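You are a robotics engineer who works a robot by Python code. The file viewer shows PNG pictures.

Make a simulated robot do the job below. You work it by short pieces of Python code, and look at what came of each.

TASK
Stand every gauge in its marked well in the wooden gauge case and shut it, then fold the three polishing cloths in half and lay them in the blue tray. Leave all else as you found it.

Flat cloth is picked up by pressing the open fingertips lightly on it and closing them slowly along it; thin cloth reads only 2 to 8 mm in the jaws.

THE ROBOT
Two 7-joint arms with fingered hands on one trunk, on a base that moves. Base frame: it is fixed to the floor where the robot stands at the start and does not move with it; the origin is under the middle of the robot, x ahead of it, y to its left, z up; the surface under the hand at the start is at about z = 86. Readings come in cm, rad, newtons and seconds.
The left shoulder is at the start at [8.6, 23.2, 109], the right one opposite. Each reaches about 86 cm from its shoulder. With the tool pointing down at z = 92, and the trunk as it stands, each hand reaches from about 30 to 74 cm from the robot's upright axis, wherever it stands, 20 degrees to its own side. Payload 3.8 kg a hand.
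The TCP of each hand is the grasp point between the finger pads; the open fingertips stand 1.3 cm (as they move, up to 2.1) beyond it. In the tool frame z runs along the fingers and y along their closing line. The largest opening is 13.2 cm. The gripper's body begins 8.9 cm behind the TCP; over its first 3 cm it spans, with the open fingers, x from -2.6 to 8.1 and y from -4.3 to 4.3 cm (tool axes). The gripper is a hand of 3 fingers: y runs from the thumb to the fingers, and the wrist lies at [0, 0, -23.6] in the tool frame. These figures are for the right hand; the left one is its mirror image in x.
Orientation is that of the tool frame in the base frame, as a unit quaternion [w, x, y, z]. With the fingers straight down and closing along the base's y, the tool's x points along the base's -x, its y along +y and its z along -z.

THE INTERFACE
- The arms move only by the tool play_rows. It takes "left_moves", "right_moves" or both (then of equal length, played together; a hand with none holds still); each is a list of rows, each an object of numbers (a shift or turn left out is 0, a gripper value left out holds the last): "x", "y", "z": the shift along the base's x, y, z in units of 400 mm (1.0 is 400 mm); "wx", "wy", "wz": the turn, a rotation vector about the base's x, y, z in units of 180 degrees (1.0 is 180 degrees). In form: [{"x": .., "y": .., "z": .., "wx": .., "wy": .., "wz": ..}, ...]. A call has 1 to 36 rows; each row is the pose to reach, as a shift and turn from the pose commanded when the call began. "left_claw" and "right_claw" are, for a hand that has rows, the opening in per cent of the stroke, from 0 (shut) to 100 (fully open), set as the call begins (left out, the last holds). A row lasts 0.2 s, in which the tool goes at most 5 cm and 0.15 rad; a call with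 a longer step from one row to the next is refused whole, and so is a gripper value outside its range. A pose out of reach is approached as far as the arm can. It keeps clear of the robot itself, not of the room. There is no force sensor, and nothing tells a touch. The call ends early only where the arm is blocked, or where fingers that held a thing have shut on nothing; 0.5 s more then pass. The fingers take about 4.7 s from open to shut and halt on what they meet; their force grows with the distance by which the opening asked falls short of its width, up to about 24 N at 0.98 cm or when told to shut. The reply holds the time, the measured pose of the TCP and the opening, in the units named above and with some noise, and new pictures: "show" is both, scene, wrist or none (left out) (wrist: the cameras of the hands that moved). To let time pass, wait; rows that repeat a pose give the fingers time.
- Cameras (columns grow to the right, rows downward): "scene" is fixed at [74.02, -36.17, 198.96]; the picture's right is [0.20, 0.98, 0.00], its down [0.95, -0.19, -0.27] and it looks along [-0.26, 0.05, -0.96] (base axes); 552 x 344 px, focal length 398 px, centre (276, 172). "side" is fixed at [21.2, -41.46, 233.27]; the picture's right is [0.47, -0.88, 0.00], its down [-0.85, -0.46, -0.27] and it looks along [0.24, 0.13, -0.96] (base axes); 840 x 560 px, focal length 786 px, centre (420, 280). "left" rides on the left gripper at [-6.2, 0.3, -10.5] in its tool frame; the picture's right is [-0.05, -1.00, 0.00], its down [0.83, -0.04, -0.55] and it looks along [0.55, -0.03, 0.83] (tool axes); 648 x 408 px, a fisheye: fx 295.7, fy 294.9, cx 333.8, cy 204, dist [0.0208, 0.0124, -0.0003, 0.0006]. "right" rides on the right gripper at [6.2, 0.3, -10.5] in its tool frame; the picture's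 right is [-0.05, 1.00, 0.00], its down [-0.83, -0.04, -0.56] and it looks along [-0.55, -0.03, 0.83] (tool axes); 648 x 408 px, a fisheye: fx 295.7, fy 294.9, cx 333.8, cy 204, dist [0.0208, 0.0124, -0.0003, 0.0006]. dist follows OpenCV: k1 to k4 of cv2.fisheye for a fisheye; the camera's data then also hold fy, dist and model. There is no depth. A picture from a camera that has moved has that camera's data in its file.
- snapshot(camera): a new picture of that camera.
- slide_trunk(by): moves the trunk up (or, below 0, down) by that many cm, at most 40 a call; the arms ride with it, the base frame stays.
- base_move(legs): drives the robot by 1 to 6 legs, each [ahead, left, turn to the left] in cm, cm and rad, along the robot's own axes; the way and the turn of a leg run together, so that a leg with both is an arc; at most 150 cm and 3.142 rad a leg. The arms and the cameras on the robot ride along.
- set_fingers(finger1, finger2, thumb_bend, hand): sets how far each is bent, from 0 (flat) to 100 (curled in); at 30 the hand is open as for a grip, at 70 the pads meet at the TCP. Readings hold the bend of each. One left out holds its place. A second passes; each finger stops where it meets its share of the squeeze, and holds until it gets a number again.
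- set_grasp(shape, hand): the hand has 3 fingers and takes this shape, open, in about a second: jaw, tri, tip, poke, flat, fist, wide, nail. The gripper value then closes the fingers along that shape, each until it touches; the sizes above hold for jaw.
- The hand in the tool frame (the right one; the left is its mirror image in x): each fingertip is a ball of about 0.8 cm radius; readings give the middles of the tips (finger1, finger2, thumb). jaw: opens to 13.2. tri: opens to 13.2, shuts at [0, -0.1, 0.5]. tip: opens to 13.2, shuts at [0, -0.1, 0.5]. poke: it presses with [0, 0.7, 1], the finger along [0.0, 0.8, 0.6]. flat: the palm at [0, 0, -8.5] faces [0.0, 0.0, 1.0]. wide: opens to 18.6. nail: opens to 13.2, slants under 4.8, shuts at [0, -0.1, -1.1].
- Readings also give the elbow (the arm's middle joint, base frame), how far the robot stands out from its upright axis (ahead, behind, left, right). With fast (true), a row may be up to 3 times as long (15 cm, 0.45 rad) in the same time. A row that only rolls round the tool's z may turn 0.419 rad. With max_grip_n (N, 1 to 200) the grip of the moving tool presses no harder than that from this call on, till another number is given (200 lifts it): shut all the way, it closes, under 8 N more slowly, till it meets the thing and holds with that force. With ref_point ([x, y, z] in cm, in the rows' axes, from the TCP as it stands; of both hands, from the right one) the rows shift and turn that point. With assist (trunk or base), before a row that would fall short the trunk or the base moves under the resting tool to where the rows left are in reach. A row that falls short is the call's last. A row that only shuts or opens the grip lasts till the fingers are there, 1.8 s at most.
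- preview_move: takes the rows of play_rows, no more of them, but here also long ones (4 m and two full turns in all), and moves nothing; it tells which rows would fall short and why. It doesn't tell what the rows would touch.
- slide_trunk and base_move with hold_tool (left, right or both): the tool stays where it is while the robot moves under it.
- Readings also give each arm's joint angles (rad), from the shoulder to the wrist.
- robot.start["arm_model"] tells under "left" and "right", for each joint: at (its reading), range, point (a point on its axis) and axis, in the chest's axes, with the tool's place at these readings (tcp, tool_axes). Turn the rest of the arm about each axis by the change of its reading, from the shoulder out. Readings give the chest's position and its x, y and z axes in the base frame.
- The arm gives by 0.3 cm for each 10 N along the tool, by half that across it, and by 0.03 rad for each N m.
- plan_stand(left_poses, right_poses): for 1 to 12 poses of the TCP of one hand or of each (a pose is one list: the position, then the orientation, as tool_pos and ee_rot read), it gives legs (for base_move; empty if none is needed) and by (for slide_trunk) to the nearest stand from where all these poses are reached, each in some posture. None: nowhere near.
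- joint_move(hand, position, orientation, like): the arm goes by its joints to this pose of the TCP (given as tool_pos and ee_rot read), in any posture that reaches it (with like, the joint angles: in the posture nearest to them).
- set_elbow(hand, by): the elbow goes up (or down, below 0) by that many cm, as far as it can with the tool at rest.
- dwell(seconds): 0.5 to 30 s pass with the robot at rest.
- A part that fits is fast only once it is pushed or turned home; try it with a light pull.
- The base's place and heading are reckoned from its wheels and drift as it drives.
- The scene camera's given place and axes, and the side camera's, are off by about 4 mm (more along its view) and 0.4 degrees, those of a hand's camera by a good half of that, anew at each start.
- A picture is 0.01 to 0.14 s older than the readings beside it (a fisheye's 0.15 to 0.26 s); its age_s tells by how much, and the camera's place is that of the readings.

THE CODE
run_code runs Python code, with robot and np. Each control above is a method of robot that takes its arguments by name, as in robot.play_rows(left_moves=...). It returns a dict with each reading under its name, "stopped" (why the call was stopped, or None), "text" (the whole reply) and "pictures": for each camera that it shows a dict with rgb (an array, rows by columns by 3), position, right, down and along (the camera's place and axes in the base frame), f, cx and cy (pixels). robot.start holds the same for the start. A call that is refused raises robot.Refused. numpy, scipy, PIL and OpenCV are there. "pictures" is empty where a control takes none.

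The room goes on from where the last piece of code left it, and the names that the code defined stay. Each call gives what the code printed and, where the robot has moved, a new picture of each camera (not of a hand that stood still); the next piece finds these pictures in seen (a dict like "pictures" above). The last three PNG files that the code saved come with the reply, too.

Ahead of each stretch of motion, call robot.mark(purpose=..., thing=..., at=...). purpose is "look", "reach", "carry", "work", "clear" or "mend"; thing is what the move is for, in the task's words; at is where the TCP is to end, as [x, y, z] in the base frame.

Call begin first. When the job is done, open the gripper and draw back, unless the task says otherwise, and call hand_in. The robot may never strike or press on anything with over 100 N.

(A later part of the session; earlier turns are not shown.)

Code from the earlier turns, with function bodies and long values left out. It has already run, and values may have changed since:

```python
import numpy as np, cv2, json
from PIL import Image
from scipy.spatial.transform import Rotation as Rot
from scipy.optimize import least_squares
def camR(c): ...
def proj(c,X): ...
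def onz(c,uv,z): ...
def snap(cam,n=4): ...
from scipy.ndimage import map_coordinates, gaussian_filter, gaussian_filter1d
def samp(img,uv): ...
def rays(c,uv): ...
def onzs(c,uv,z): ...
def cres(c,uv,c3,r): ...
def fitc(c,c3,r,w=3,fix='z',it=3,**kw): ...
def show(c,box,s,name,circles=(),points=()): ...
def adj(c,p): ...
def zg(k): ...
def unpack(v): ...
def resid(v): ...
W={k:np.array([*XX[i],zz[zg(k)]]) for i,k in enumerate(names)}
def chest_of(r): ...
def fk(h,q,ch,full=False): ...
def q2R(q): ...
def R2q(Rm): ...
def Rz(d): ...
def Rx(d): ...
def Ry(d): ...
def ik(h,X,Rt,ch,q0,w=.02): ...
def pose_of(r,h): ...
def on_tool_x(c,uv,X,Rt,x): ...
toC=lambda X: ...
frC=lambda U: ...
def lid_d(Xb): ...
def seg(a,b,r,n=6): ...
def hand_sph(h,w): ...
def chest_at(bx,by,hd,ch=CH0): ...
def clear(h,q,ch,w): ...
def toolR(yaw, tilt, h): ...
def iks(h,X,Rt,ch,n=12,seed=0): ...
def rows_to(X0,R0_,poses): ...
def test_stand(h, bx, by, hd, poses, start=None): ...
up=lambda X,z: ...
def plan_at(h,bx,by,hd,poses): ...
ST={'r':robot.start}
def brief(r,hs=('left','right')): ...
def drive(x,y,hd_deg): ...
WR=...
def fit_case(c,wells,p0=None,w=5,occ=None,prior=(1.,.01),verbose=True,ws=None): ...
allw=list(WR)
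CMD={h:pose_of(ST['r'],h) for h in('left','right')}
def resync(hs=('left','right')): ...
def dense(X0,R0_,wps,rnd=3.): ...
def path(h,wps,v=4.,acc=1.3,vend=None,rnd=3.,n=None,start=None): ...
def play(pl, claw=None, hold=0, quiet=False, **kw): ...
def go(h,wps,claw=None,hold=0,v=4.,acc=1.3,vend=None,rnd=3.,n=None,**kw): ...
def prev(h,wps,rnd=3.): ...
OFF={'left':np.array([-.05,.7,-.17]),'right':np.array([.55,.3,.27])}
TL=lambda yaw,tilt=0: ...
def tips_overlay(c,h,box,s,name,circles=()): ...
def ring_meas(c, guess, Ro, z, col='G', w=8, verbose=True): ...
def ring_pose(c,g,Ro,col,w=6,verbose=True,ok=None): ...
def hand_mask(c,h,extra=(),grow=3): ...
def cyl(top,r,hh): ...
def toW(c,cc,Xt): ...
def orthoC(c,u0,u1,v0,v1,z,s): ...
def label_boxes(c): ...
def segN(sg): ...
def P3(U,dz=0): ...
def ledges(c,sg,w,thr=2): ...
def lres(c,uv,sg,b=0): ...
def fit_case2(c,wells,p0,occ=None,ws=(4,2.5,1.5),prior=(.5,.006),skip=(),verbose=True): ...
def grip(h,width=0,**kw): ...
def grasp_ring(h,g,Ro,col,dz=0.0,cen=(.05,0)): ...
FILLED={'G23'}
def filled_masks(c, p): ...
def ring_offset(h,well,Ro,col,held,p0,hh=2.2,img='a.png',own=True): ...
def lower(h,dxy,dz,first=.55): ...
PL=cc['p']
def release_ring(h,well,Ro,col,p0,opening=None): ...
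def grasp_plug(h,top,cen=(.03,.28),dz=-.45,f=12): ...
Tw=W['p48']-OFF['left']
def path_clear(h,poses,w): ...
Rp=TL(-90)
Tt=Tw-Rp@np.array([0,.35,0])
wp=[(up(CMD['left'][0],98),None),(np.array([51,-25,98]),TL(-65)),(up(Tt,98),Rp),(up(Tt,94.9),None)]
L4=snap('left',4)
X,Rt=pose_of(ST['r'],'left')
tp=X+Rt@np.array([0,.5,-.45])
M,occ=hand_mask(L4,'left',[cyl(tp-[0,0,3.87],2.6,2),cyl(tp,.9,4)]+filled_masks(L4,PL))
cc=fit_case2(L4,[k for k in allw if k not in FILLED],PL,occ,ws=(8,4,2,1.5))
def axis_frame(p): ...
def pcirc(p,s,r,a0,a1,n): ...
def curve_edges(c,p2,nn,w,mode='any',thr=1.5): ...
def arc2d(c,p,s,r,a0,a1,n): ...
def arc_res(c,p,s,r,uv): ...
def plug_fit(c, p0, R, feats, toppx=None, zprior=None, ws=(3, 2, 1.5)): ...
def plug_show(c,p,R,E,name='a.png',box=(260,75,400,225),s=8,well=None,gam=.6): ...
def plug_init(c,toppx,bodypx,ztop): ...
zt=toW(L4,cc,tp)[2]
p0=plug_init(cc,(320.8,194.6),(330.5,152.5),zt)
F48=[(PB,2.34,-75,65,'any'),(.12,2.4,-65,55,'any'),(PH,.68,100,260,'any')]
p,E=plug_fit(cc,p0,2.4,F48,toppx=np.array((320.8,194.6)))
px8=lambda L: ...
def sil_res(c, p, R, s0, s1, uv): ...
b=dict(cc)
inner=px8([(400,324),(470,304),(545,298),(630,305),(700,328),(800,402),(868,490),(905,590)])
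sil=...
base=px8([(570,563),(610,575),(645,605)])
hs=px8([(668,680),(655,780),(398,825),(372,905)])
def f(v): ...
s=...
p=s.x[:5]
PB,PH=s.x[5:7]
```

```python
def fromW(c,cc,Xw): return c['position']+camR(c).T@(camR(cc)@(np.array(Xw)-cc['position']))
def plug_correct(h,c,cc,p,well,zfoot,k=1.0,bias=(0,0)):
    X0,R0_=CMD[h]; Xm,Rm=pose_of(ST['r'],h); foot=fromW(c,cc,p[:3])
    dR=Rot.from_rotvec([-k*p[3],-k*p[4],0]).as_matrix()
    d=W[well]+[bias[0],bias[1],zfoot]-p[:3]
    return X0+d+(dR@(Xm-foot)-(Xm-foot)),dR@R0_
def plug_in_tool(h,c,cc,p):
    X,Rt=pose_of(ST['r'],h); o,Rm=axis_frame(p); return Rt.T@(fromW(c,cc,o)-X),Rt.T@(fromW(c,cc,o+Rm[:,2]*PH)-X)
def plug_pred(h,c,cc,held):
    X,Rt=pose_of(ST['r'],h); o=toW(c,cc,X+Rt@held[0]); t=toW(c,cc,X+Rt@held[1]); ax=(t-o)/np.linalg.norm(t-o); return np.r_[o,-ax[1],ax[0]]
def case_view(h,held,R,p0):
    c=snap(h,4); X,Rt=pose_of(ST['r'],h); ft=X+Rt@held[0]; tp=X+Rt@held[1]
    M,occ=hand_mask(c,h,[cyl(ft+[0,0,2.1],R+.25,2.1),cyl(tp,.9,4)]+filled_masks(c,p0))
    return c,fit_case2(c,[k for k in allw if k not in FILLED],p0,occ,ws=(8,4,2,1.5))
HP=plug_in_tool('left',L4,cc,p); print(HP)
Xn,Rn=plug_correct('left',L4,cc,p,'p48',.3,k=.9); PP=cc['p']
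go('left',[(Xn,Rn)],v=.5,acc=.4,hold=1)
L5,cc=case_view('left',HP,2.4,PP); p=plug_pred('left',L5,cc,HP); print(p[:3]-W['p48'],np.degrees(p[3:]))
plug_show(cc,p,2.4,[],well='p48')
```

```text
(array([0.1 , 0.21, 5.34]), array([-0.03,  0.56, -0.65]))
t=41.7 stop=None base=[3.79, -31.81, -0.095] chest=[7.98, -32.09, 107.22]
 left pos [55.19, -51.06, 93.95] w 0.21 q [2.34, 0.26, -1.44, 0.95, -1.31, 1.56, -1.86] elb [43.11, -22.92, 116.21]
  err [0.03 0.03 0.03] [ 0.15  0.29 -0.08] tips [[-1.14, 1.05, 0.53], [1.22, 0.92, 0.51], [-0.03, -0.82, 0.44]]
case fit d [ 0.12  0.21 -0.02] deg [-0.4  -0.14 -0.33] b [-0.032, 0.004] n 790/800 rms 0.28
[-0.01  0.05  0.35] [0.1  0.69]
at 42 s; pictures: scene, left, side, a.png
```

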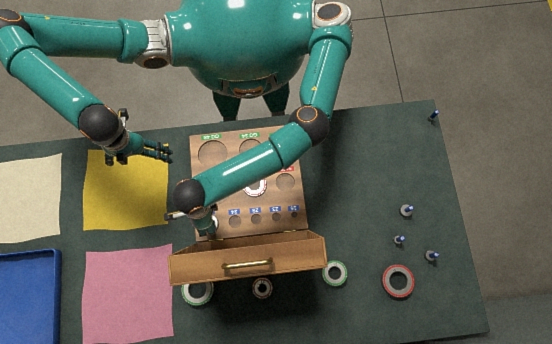

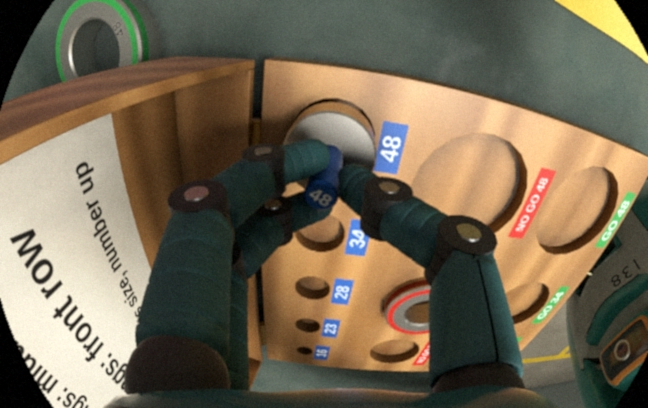

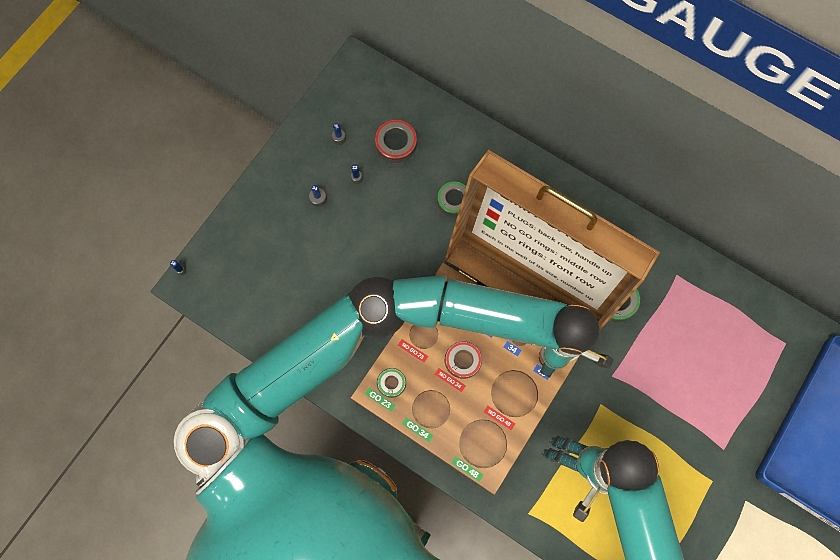

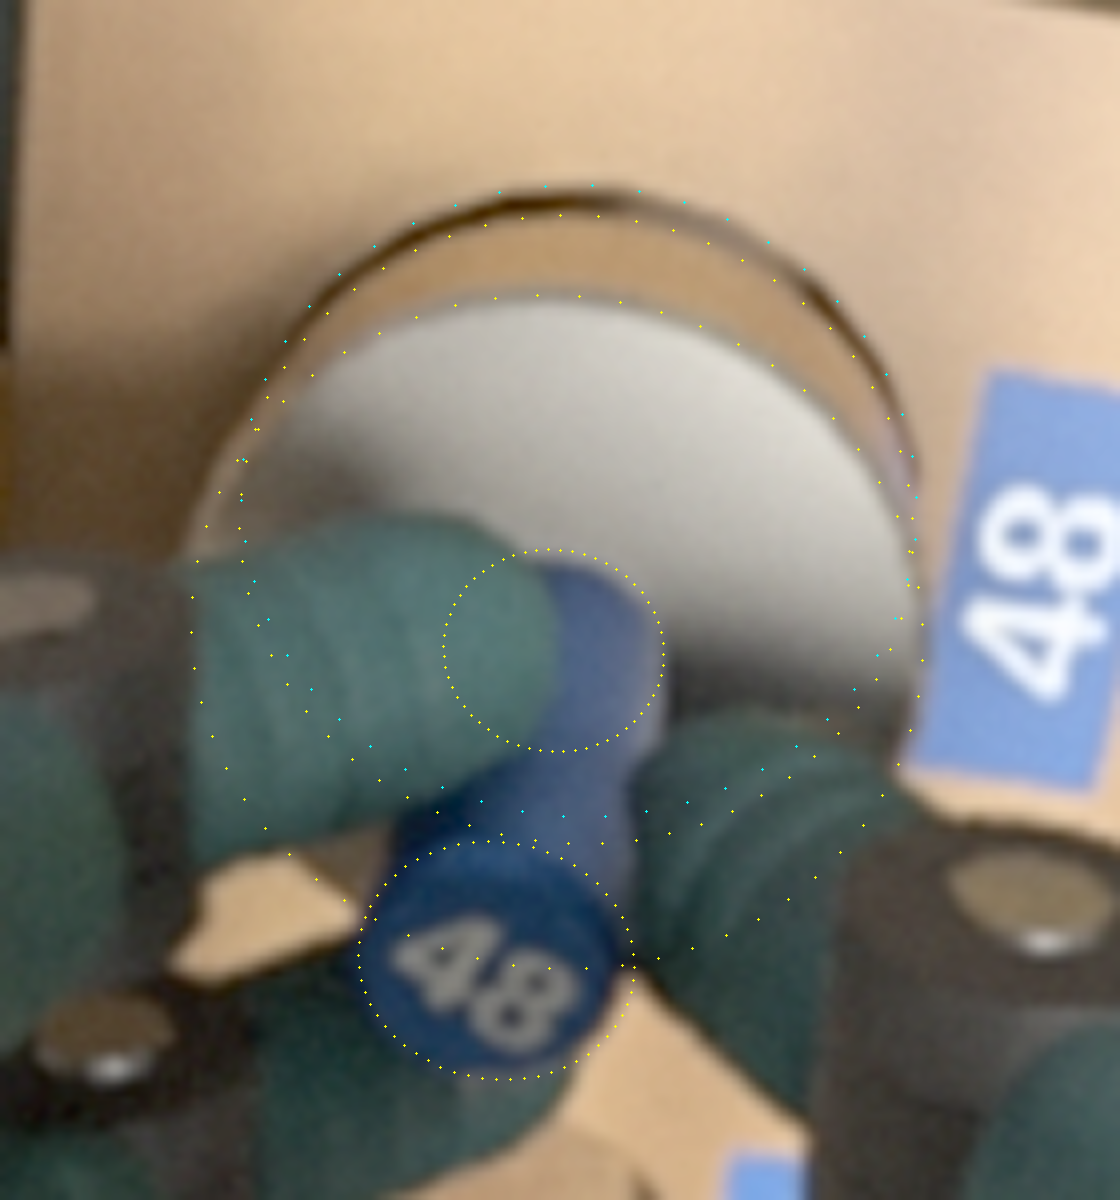

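```python
PP=cc['p']
go('left',[(CMD['left'][0]+[-.01,-.03,-1.4],None)],v=.45,acc=.3)
L6=snap('left',3)
a=show(L5,(260,75,400,225),4,None); b=show(L6,(260,75,400,225),4,None); Image.fromarray(np.hstack([a,b])).save('a.png')
```

```text
t=42.8 stop=None base=[3.79, -31.81, -0.095] chest=[7.98, -32.1, 107.22]
 left pos [55.22, -51.09, 92.45] w 0.21 q [2.31, 0.25, -1.46, 0.97, -1.32, 1.54, -1.85] elb [43.31, -22.88, 115.4]
  err [ 0.07  0.03 -0.07] [ 0.15  0.29 -0.08] tips [[-1.14, 1.05, 0.53], [1.22, 0.92, 0.51], [-0.03, -0.82, 0.44]]
at 43 s; pictures: scene, left, side, a.png
```

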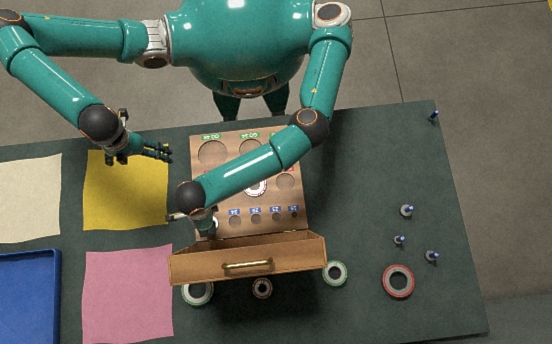

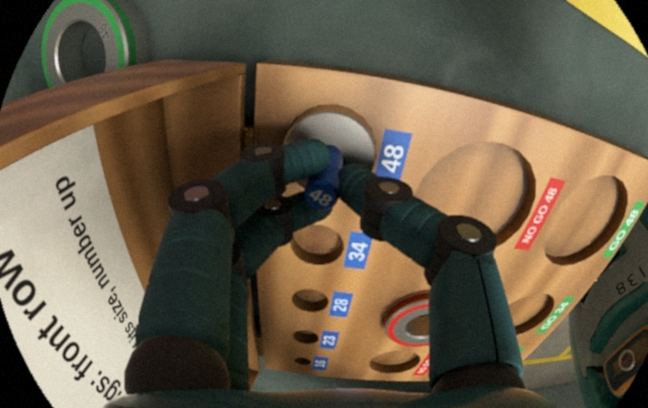

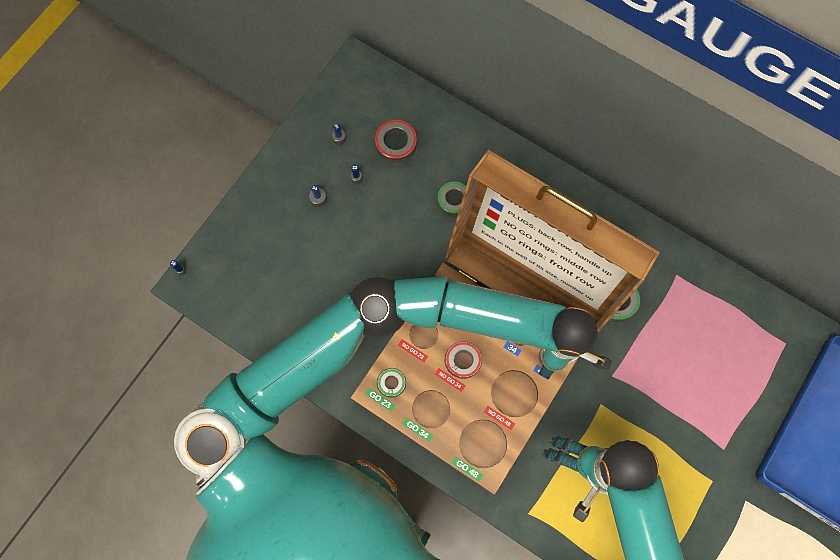

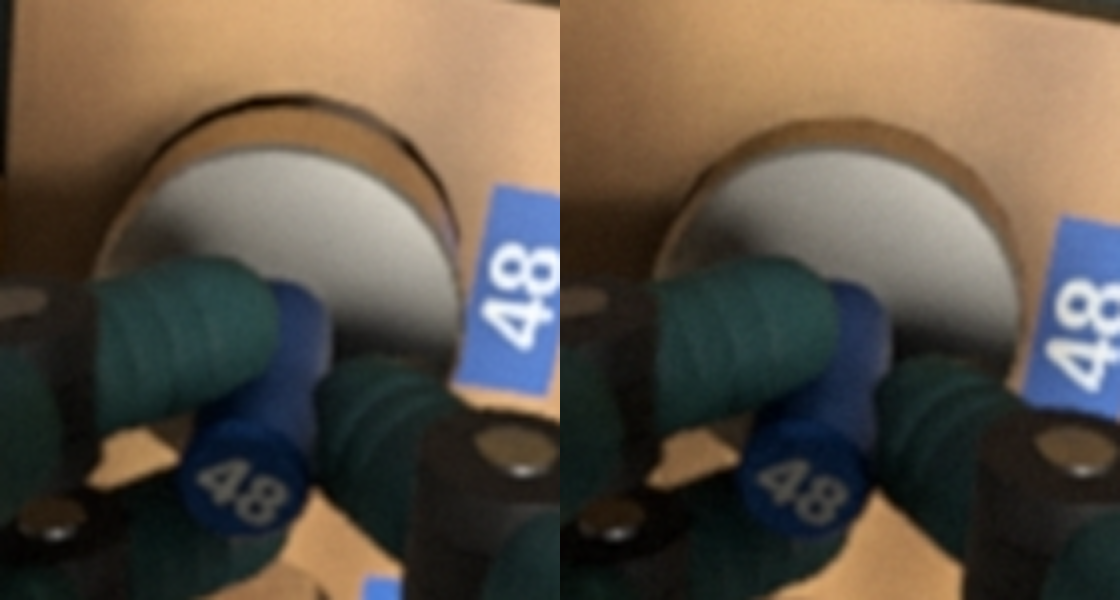

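```python
FILLED.add('p48')
T=np.array([36.9,19.3,91.5]); Rp=TL(-20); Tt=T-Rp@np.array([0,.4,0])
wp=[(up(CMD['left'][0],98),None),(np.array([49,-25,98.5]),TL(-65)),(up(Tt,98),Rp),(up(Tt,94.3),None)]
print(prev('left',wp))
robot.mark(purpose='clear',thing='48 plug gauge',at=[55.2,-51.1,98.0])
grip('left',2.8,quiet=True); print(ST['r']['left_grip_width'])
robot.mark(purpose='reach',thing='16 plug gauge',at=[float(Tt[0]),float(Tt[1]),91.0])
go('left',wp,rnd=3,vend=.7)
L2=snap('left',4); X,Rt=pose_of(ST['r'],'left')
plug_show(L2,np.r_[T-[0,0,PH],0,0],.8,[],box=(280,90,390,210),s=9)
```

```text
every row is in reach
2.98
t=49.6 stop=None base=[3.79, -31.81, -0.095] chest=[7.98, -32.1, 107.12]
 left pos [36.77, 18.95, 94.29] w 2.96 q [2.18, 2.44, -1.6, 2.06, -1.33, 1.68, -1.73] elb [7.21, 21.61, 114.01]
  err [ 0.01  0.03 -0.01] [-0.15 -0.21  0.08] tips [[-1.2, 2.23, 0.43], [1.19, 2.29, 0.49], [0.03, -2.31, 0.42]]
at 50 s; pictures: scene, left, side, a.png
```

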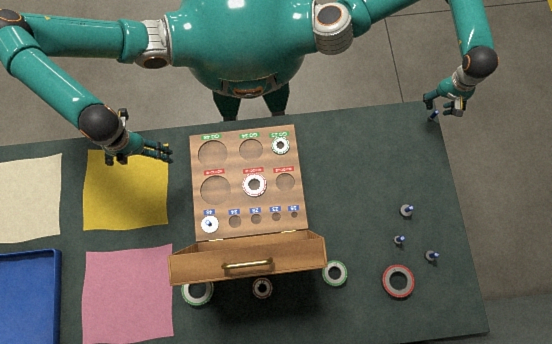

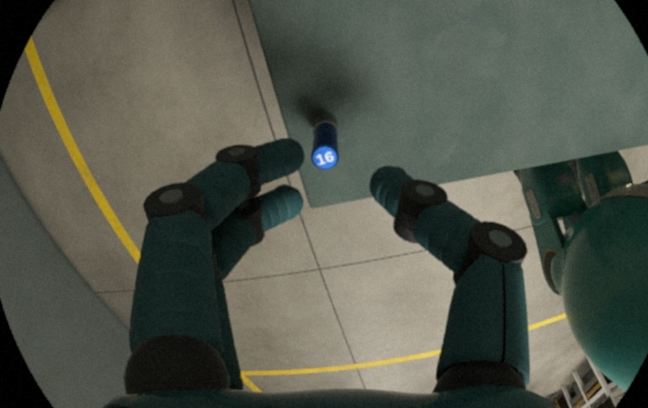

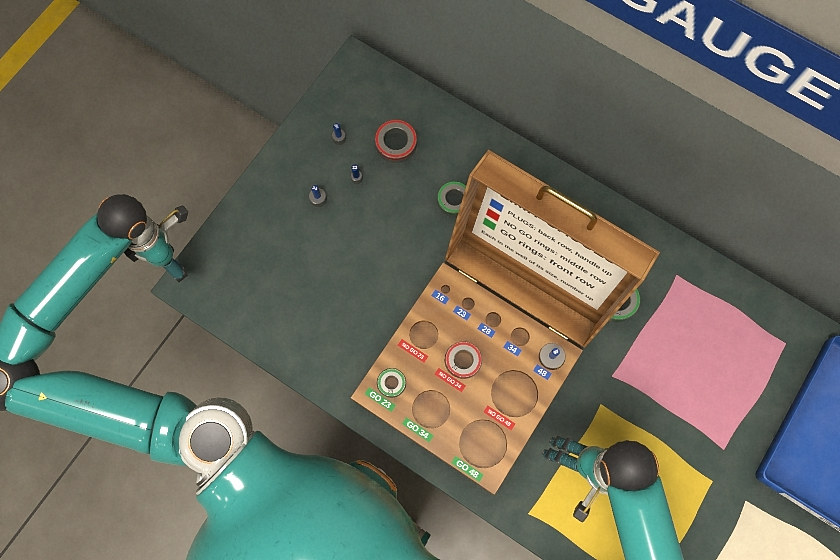

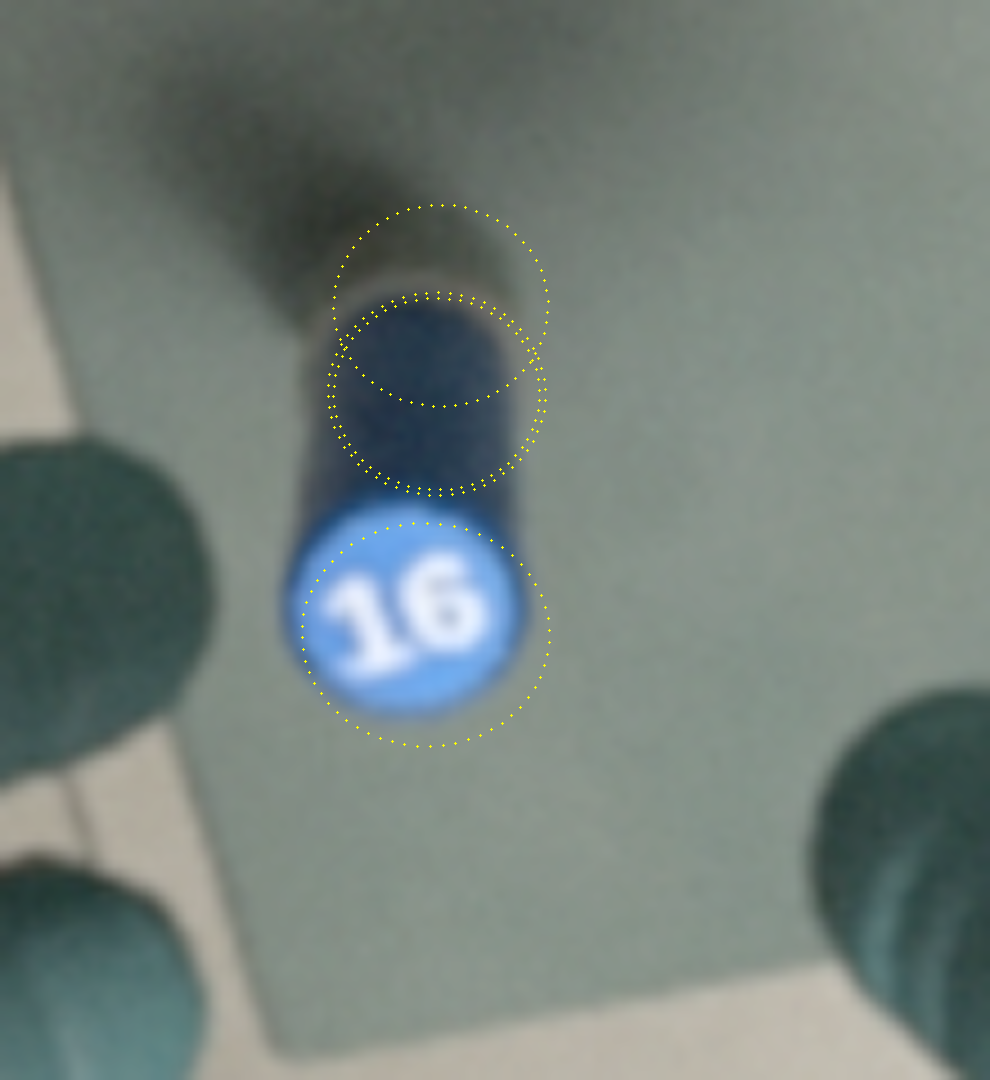

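```python
top=onz(L2,(324.6,156.9),91.45); print(top)
grasp_plug('left',top,cen=(.02,.42),dz=-.55)
L3=snap('left',4); X,Rt=pose_of(ST['r'],'left')
plug_show(L3,np.r_[top-[0,0,PH],0,0],.8,[],box=(280,110,390,220),s=9)
```

```text
[37.09 19.36 91.45]
t=53.1 stop=None base=[3.79, -31.81, -0.095] chest=[7.99, -32.1, 107.11]
 left pos [36.99, 18.96, 90.87] w 0.45 q [2.18, 2.44, -1.71, 2.09, -1.38, 1.58, -1.73] elb [7.09, 21.71, 113.7]
  err [ 0.03  0.02 -0.03] [-0.04 -0.23  0.08] tips [[-1.2, 0.37, 0.33], [1.17, 1.4, 0.46], [0.08, -0.8, 0.29]]
at 53 s; pictures: scene, left, side, a.png
```

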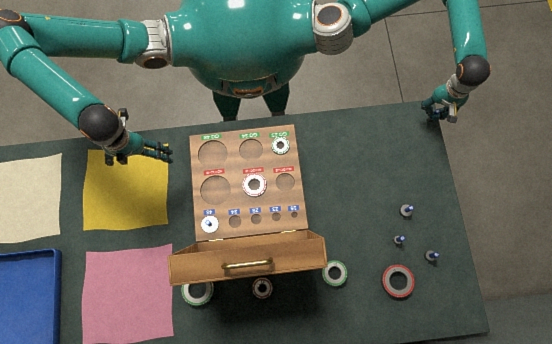

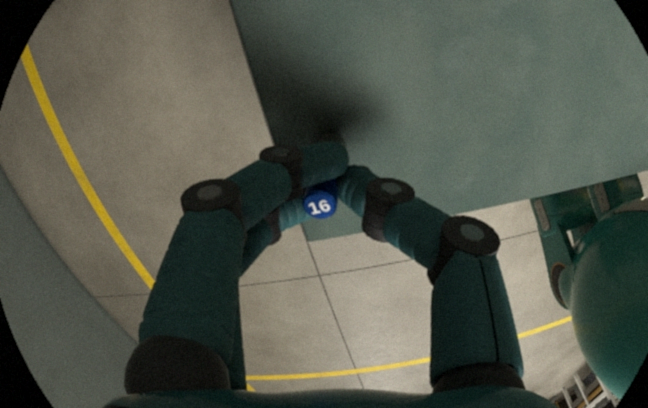

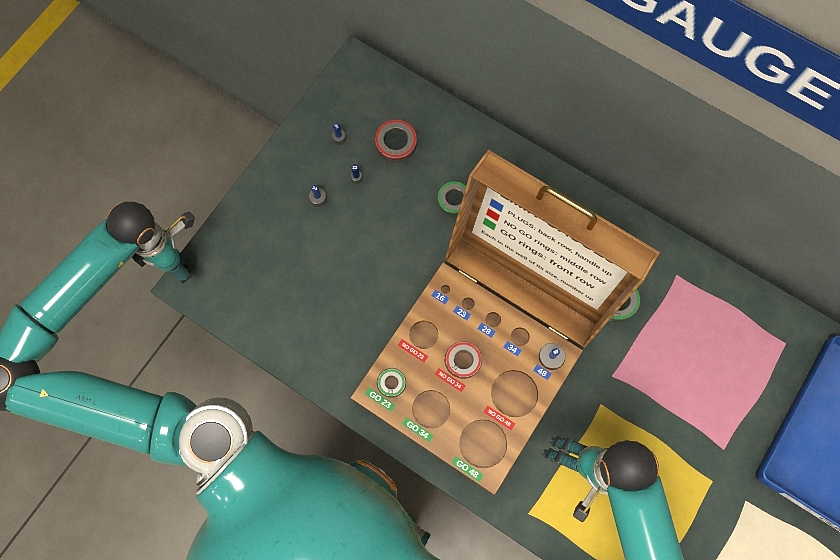

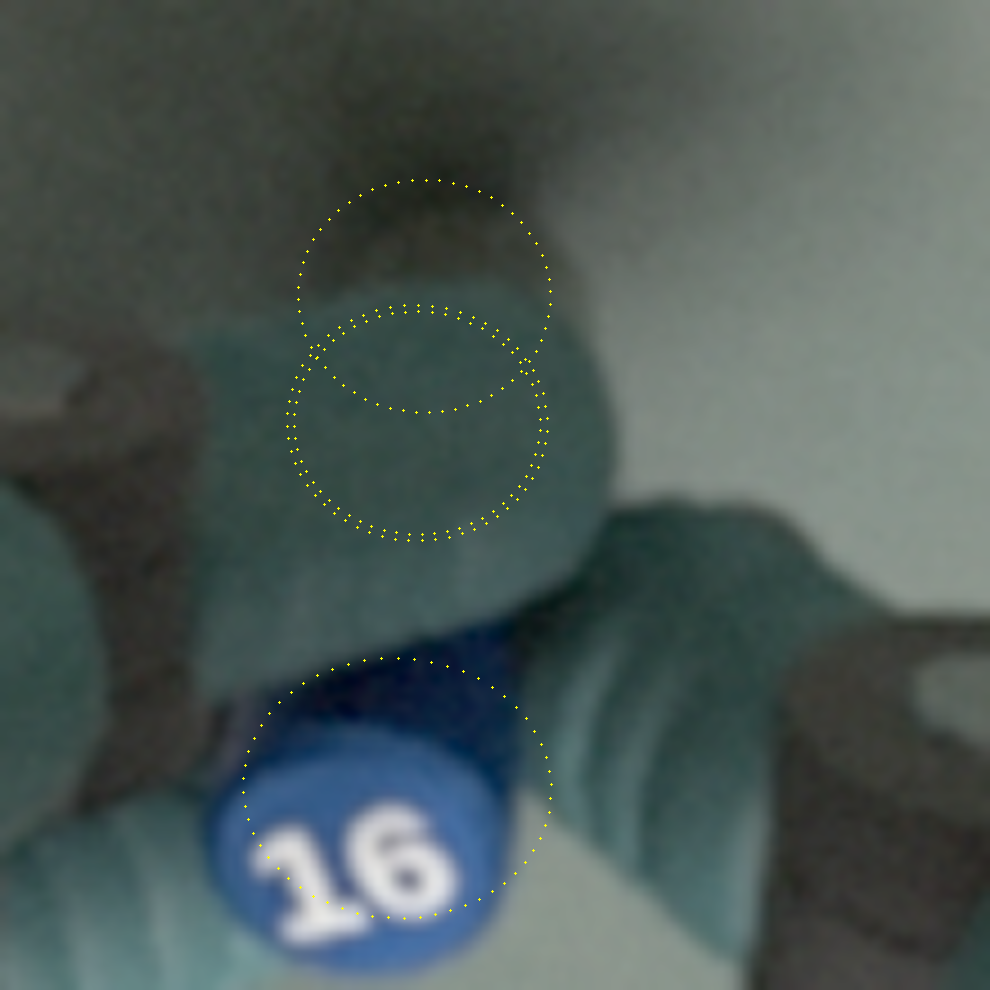

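```python
zfoot_tool=ST['r']['left_tool_pos'][2]-85.47
Tw=W['p16']-np.array([.05,.35,-.05]); Rp=TL(-85); Tt=Tw-Rp@np.array([.1,.2,0])
robot.mark(purpose='carry',thing='16 plug gauge',at=[float(Tt[0]),float(Tt[1]),92.6])
wp=[(up(CMD['left'][0],98),None),(np.array([50,-14,98]),TL(-65)),(up(Tt,98),Rp),(up(Tt,88.3+.8+zfoot_tool),None)]
print(prev('left',wp)); p=path('left',wp,v=3.5,acc=.9,vend=.6,rnd=3); print(path_clear('left',p,.3))
play({'left':p},hold=1)
HP=(np.array([.1,.25,zfoot_tool]),np.array([.25,.6,zfoot_tool-PH]))
L4,cc=case_view('left',HP,.8,PP); p=plug_pred('left',L4,cc,HP); print(p[:3]-W['p16'],np.degrees(p[3:]))
plug_show(cc,p,.8,[],box=(280,110,390,220),s=9,well='p16')
```

```text
every row is in reach
[45.2, 45.4, 45.6, 44.2, 40.5, 36.8, 33.2, 29.6, 26.2, 22.9, 19.7, 16.7, 14.0, 11.8, 9.9, 7.5, 4.8, 3.3, 2.2, 1.8, 1.6, 1.5]
t=57.9 stop=None base=[3.79, -31.81, -0.095] chest=[7.97, -32.09, 107.24]
 left pos [57.61, -27.9, 94.51] w 0.32 q [2.24, 0.94, -1.47, 1.59, -1.28, 1.55, -1.83] elb [44.59, -1.01, 117.8]
  err [ 0.02 -0.02  0.01] [ 0.01 -0.16  0.19] tips [[-1.23, 0.44, 0.44], [1.17, 1.4, 0.46], [0.08, -0.8, 0.29]]
case fit d [-0.09  0.3  -0.02] deg [-0.18 -0.06 -0.39] b [0.0, 0.012] n 373/376 rms 0.30
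[-0.   -0.11  0.85] [-1.88  2.99]
at 58 s; pictures: scene, left, side, a.png
```

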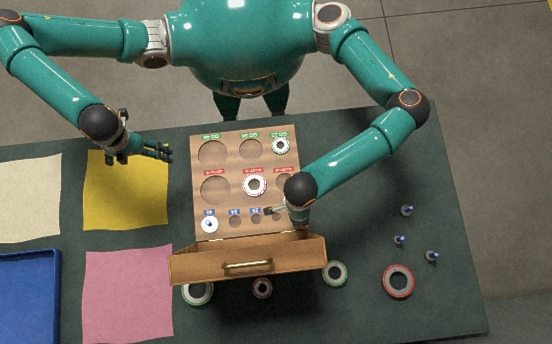

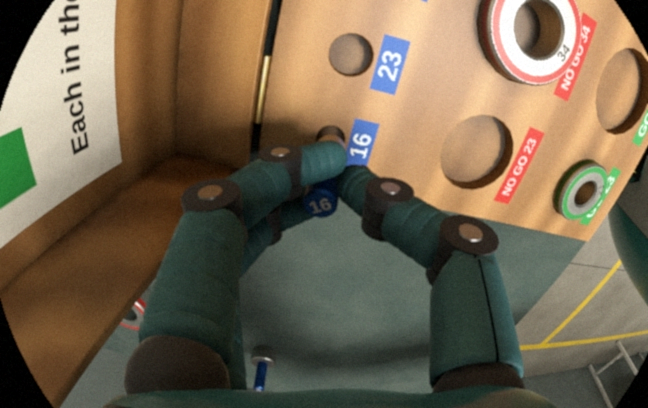

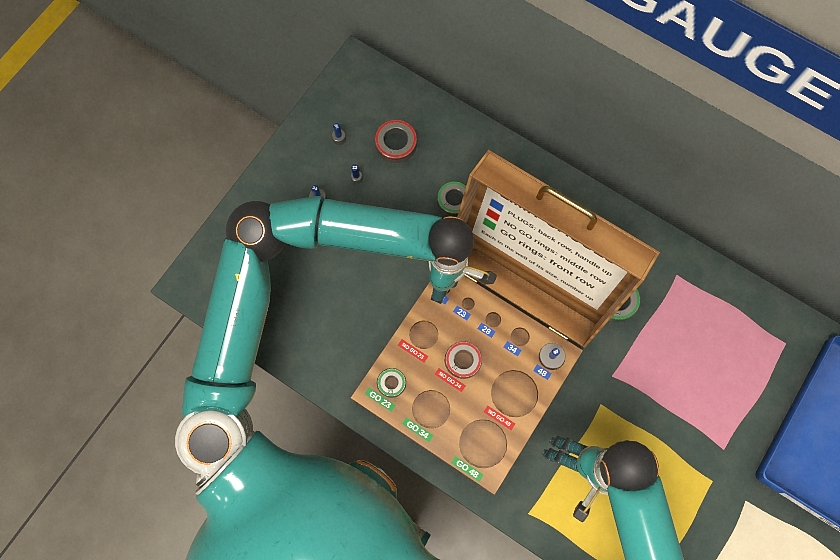

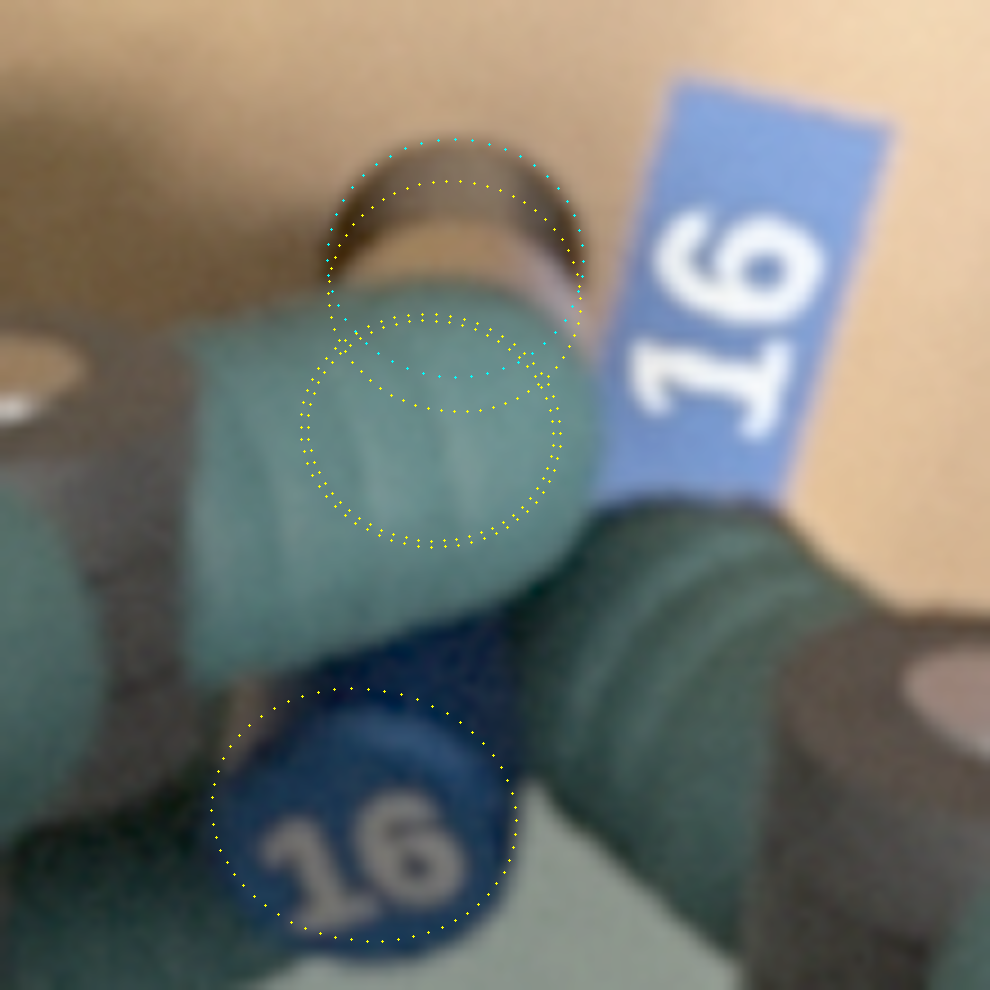

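```python
pxz=lambda L,x0,y0,s:np.array([(x0+(u+.5)/s-.5,y0+(v+.5)/s-.5) for u,v in L])
def plug_fit2(c,p0,R,sil,toppx,inner=None,zs=.1):
    def f(p):
        o,Rm=axis_frame(p); r=[sil_res(c,p,R,.1,PB-.1,sil),2*(proj(c,o+Rm[:,2]*PH)[0]-toppx),[(p[2]-p0[2])/zs]]
        if inner is not None: r.append(arc_res(c,p,PB,R-.1,inner))
        return np.concatenate(r)
    s=least_squares(f,p0,x_scale=[1,1,1,.3,.3],jac=lambda v:np.stack([(f(v+e)-f(v-e))/(2*e.sum()) for e in np.diag([.01,.01,.01,.003,.003])],1))
    print('res',np.round(s.fun,1),'tilt',np.degrees(s.x[3:])); return s.x
def plug_in_cam(cc,p):
    o,Rm=axis_frame(p); return camR(cc)@(o-cc['position']),camR(cc)@(o+Rm[:,2]*PH-cc['position'])
def plug_from_cam(cc,hc):
    o=cc['position']+camR(cc).T@hc[0]; t=cc['position']+camR(cc).T@hc[1]; ax=(t-o)/np.linalg.norm(t-o); return np.r_[o,-ax[1],ax[0]]
sil=pxz([(345,275),(375,246),(415,227),(460,220),(505,229),(545,254),(575,293),(588,330)],280,110,9)
p=plug_fit2(cc,p,.8,sil,pxz([(368,843)],280,110,9)[0]); print(p[:3]-W['p16'])
plug_show(cc,p,.8,[sil],box=(280,110,390,220),s=9,well='p16',name='b.png')
HC=plug_in_cam(cc,p); HP=plug_in_tool('left',L4,cc,p); print(HP); PP=cc['p']
Xn,Rn=plug_correct('left',L4,cc,p,'p16',.25,k=.8)
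print(path_clear('left',[(Xn,Rn)],.3))
go('left',[(Xn,Rn)],v=.5,acc=.4,hold=1)
L5,cc=case_view('left',HP,.8,PP); p=plug_from_cam(cc,HC); print(p[:3]-W['p16'],np.degrees(p[3:]))
plug_show(cc,p,.8,[],box=(280,110,390,220),s=9,well='p16')
```

```text
res [ 0.5  0.1 -0.2 -0.1 -0.1 -0.1  0.   0.5 -0.   0.   0.1] tilt [-0.52  3.25]
[-0.06  0.15  0.86]
(array([0.37, 0.21, 5.4 ]), array([ 0.37,  0.58, -0.58]))
[1.8]
t=59.0 stop=None base=[3.79, -31.81, -0.095] chest=[7.97, -32.09, 107.24]
 left pos [57.48, -28.03, 93.94] w 0.32 q [2.24, 0.95, -1.48, 1.64, -1.32, 1.52, -1.79] elb [44.6, -0.79, 117.91]
  err [0.07 0.04 0.06] [ 0.1  -0.05  0.19] tips [[-1.23, 0.44, 0.44], [1.17, 1.4, 0.46], [0.08, -0.8, 0.29]]
case fit d [ 0.03  0.36 -0.06] deg [-0.49  0.56 -0.42] b [0.004, 0.014] n 341/346 rms 0.28
[-0.01  0.05  0.21] [-0.3  1.3]
at 59 s; pictures: scene, left, side, b.png, a.png
```

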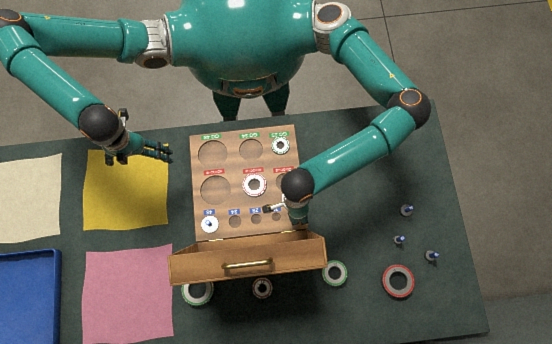

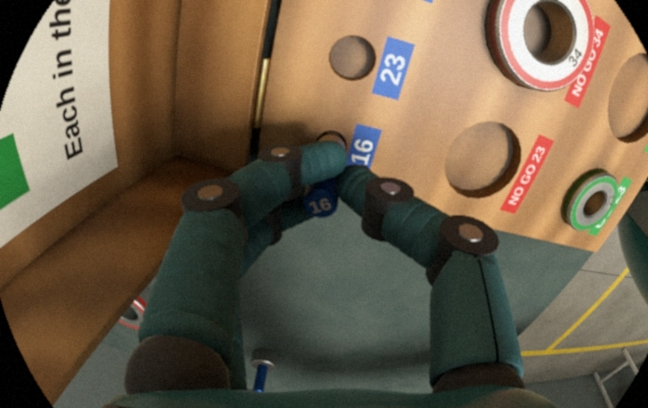

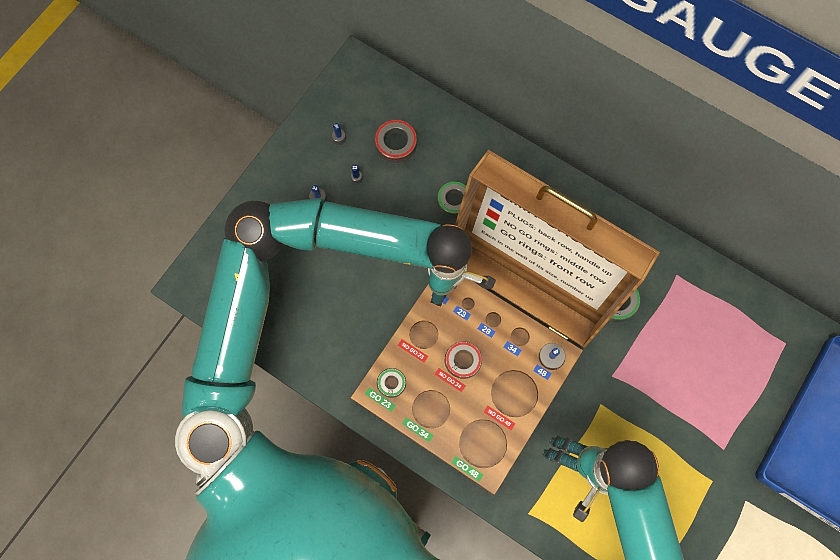

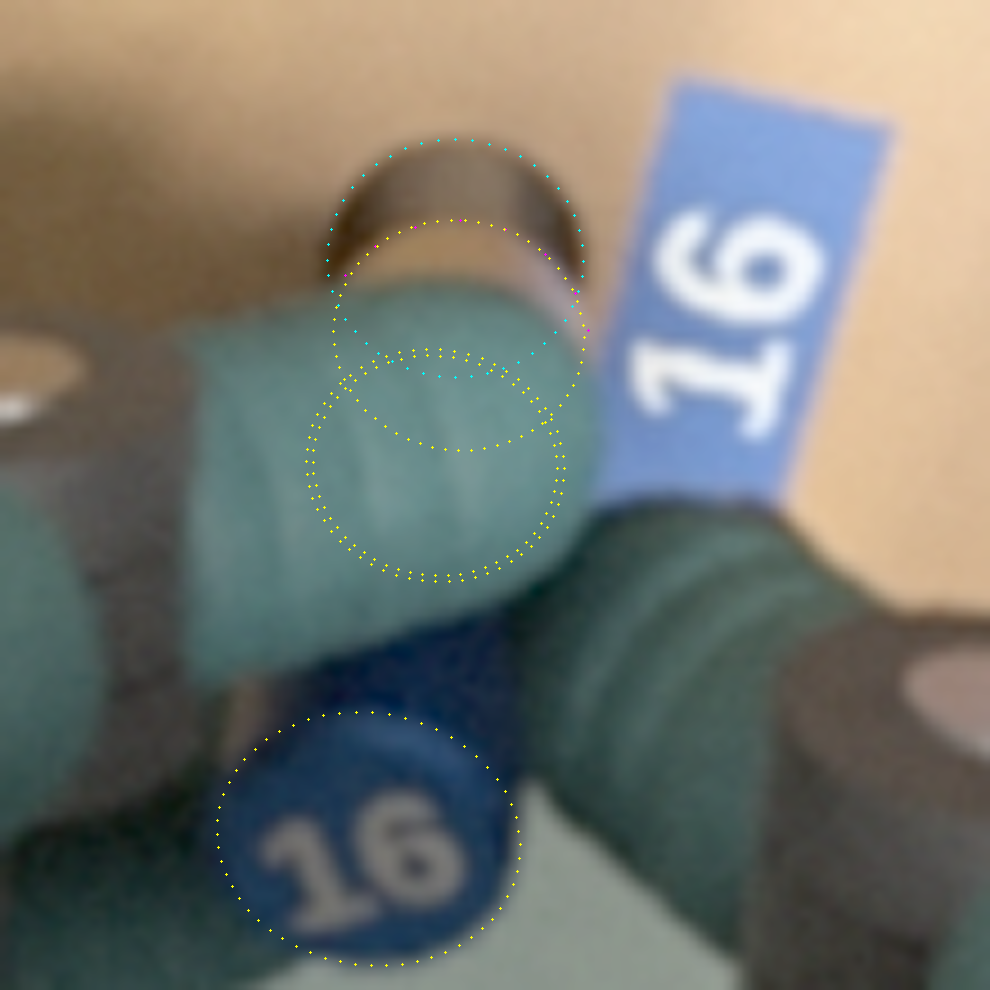

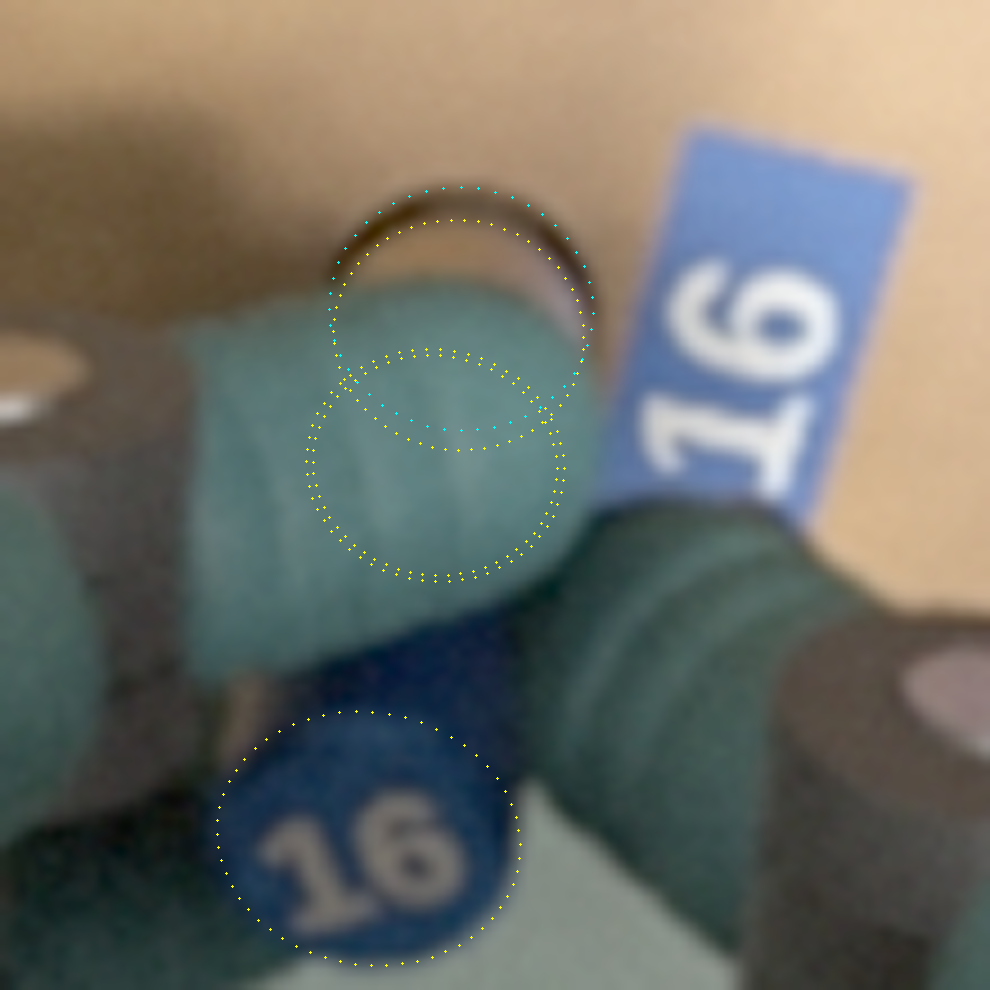

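```python
def insert_plug(h,p,well,c0,depth=1.0):
    d=W[well]-p[:3]; X0=CMD[h][0]+[d[0]*.8,d[1]*.8,0]
    go(h,[(X0+[0,0,-.15],None),(X0+[0,0,d[2]-depth],None)],v=.4,acc=.3,rnd=.1)
    c=snap(h,3)
    a=show(c0,(270,90,400,230),4.5,None); b=show(c,(270,90,400,230),4.5,None); Image.fromarray(np.hstack([a,b])).save('a.png')
insert_plug('left',p,'p16',L5)
```

```text
t=60.1 stop=None base=[3.79, -31.81, -0.095] chest=[7.97, -32.09, 107.23]
 left pos [57.47, -28.08, 92.63] w 0.32 q [2.22, 0.95, -1.48, 1.65, -1.34, 1.51, -1.78] elb [44.7, -0.79, 117.19]
  err [ 0.05  0.03 -0.04] [0.1  0.11 0.19] tips [[-1.23, 0.44, 0.44], [1.17, 1.4, 0.46], [0.08, -0.8, 0.29]]
at 60 s; pictures: scene, left, side, a.png
```

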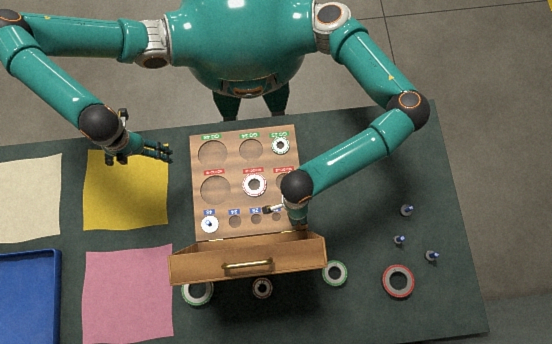

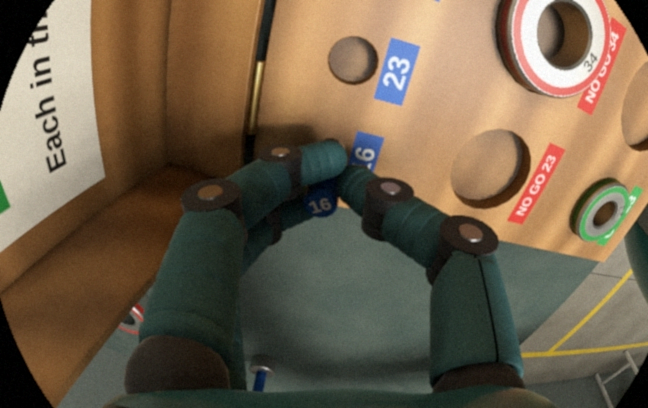

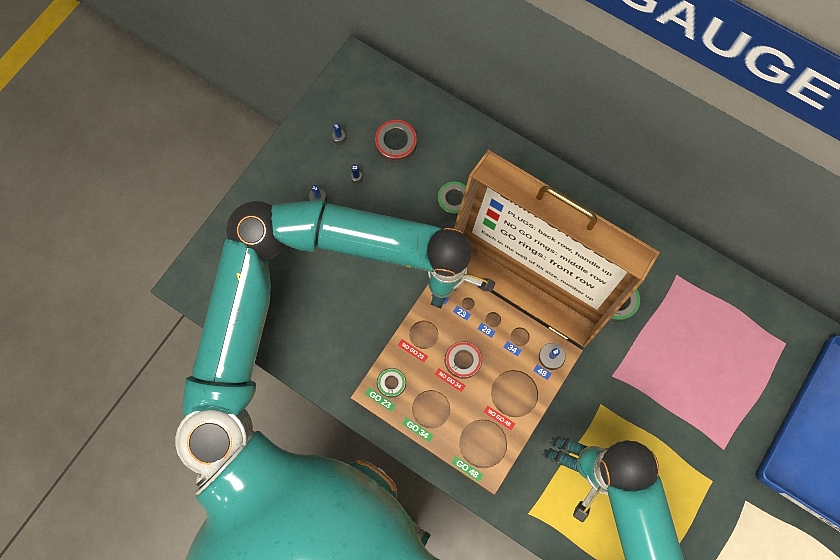

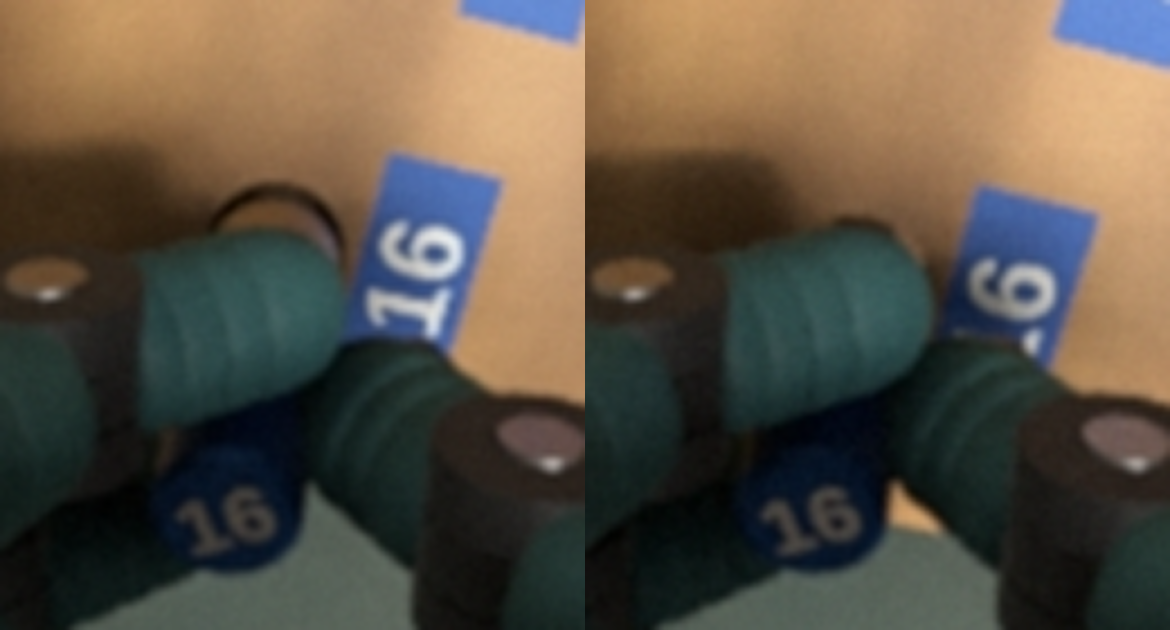

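```python
FILLED.add('p16')
def to_plug(T,yaw,via,name,prevname):
    Rp=TL(yaw); Tt=T-Rp@np.array([0,.4,0])
    wp=[(up(CMD['left'][0],97.5),None)]+via+[(up(Tt,97.5),Rp),(up(Tt,94.0),None)]
    s=prev('left',wp); p=path('left',wp,rnd=3,vend=.7); print(s,path_clear('left',p,3))
    assert s.startswith('every')
    robot.mark(purpose='clear',thing=prevname,at=[float(a) for a in wp[0][0]])
    grip('left',2.6,quiet=True); c0=snap('left',2); show(c0,(220,60,440,260),4,'b.png')
    robot.mark(purpose='reach',thing=name,at=[float(Tt[0]),float(Tt[1]),91.0])
    play({'left':p})
    return snap('left',4)
T=np.array([62.85,3.74,91.45])
L2=to_plug(T,-45,[(np.array([56.5,-17,97.5]),TL(-70))],'34 plug gauge','16 plug gauge')
plug_show(L2,np.r_[T-[0,0,PH],0,0],1.7,[],box=(280,90,390,210),s=9)
```

```text
every row is in reach [1.4, 1.8, 2.4, 3.8, 5.3, 5.8, 8.2, 11.6, 15.4, 18.9, 21.5, 22.1, 22.1, 22.1]
t=64.7 stop=None base=[3.79, -31.81, -0.095] chest=[7.98, -32.09, 107.21]
 left pos [62.61, 3.48, 93.99] w 2.59 q [2.12, 1.52, -1.56, 1.45, -1.3, 1.58, -1.88] elb [34.9, 14.6, 116.7]
  err [ 0.04  0.02 -0.01] [ 0.15  0.06 -0.13] tips [[-1.24, 1.99, 0.45], [1.14, 2.11, 0.48], [0.01, -2.26, 0.4]]
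at 65 s; pictures: scene, left, side, b.png, a.png
```

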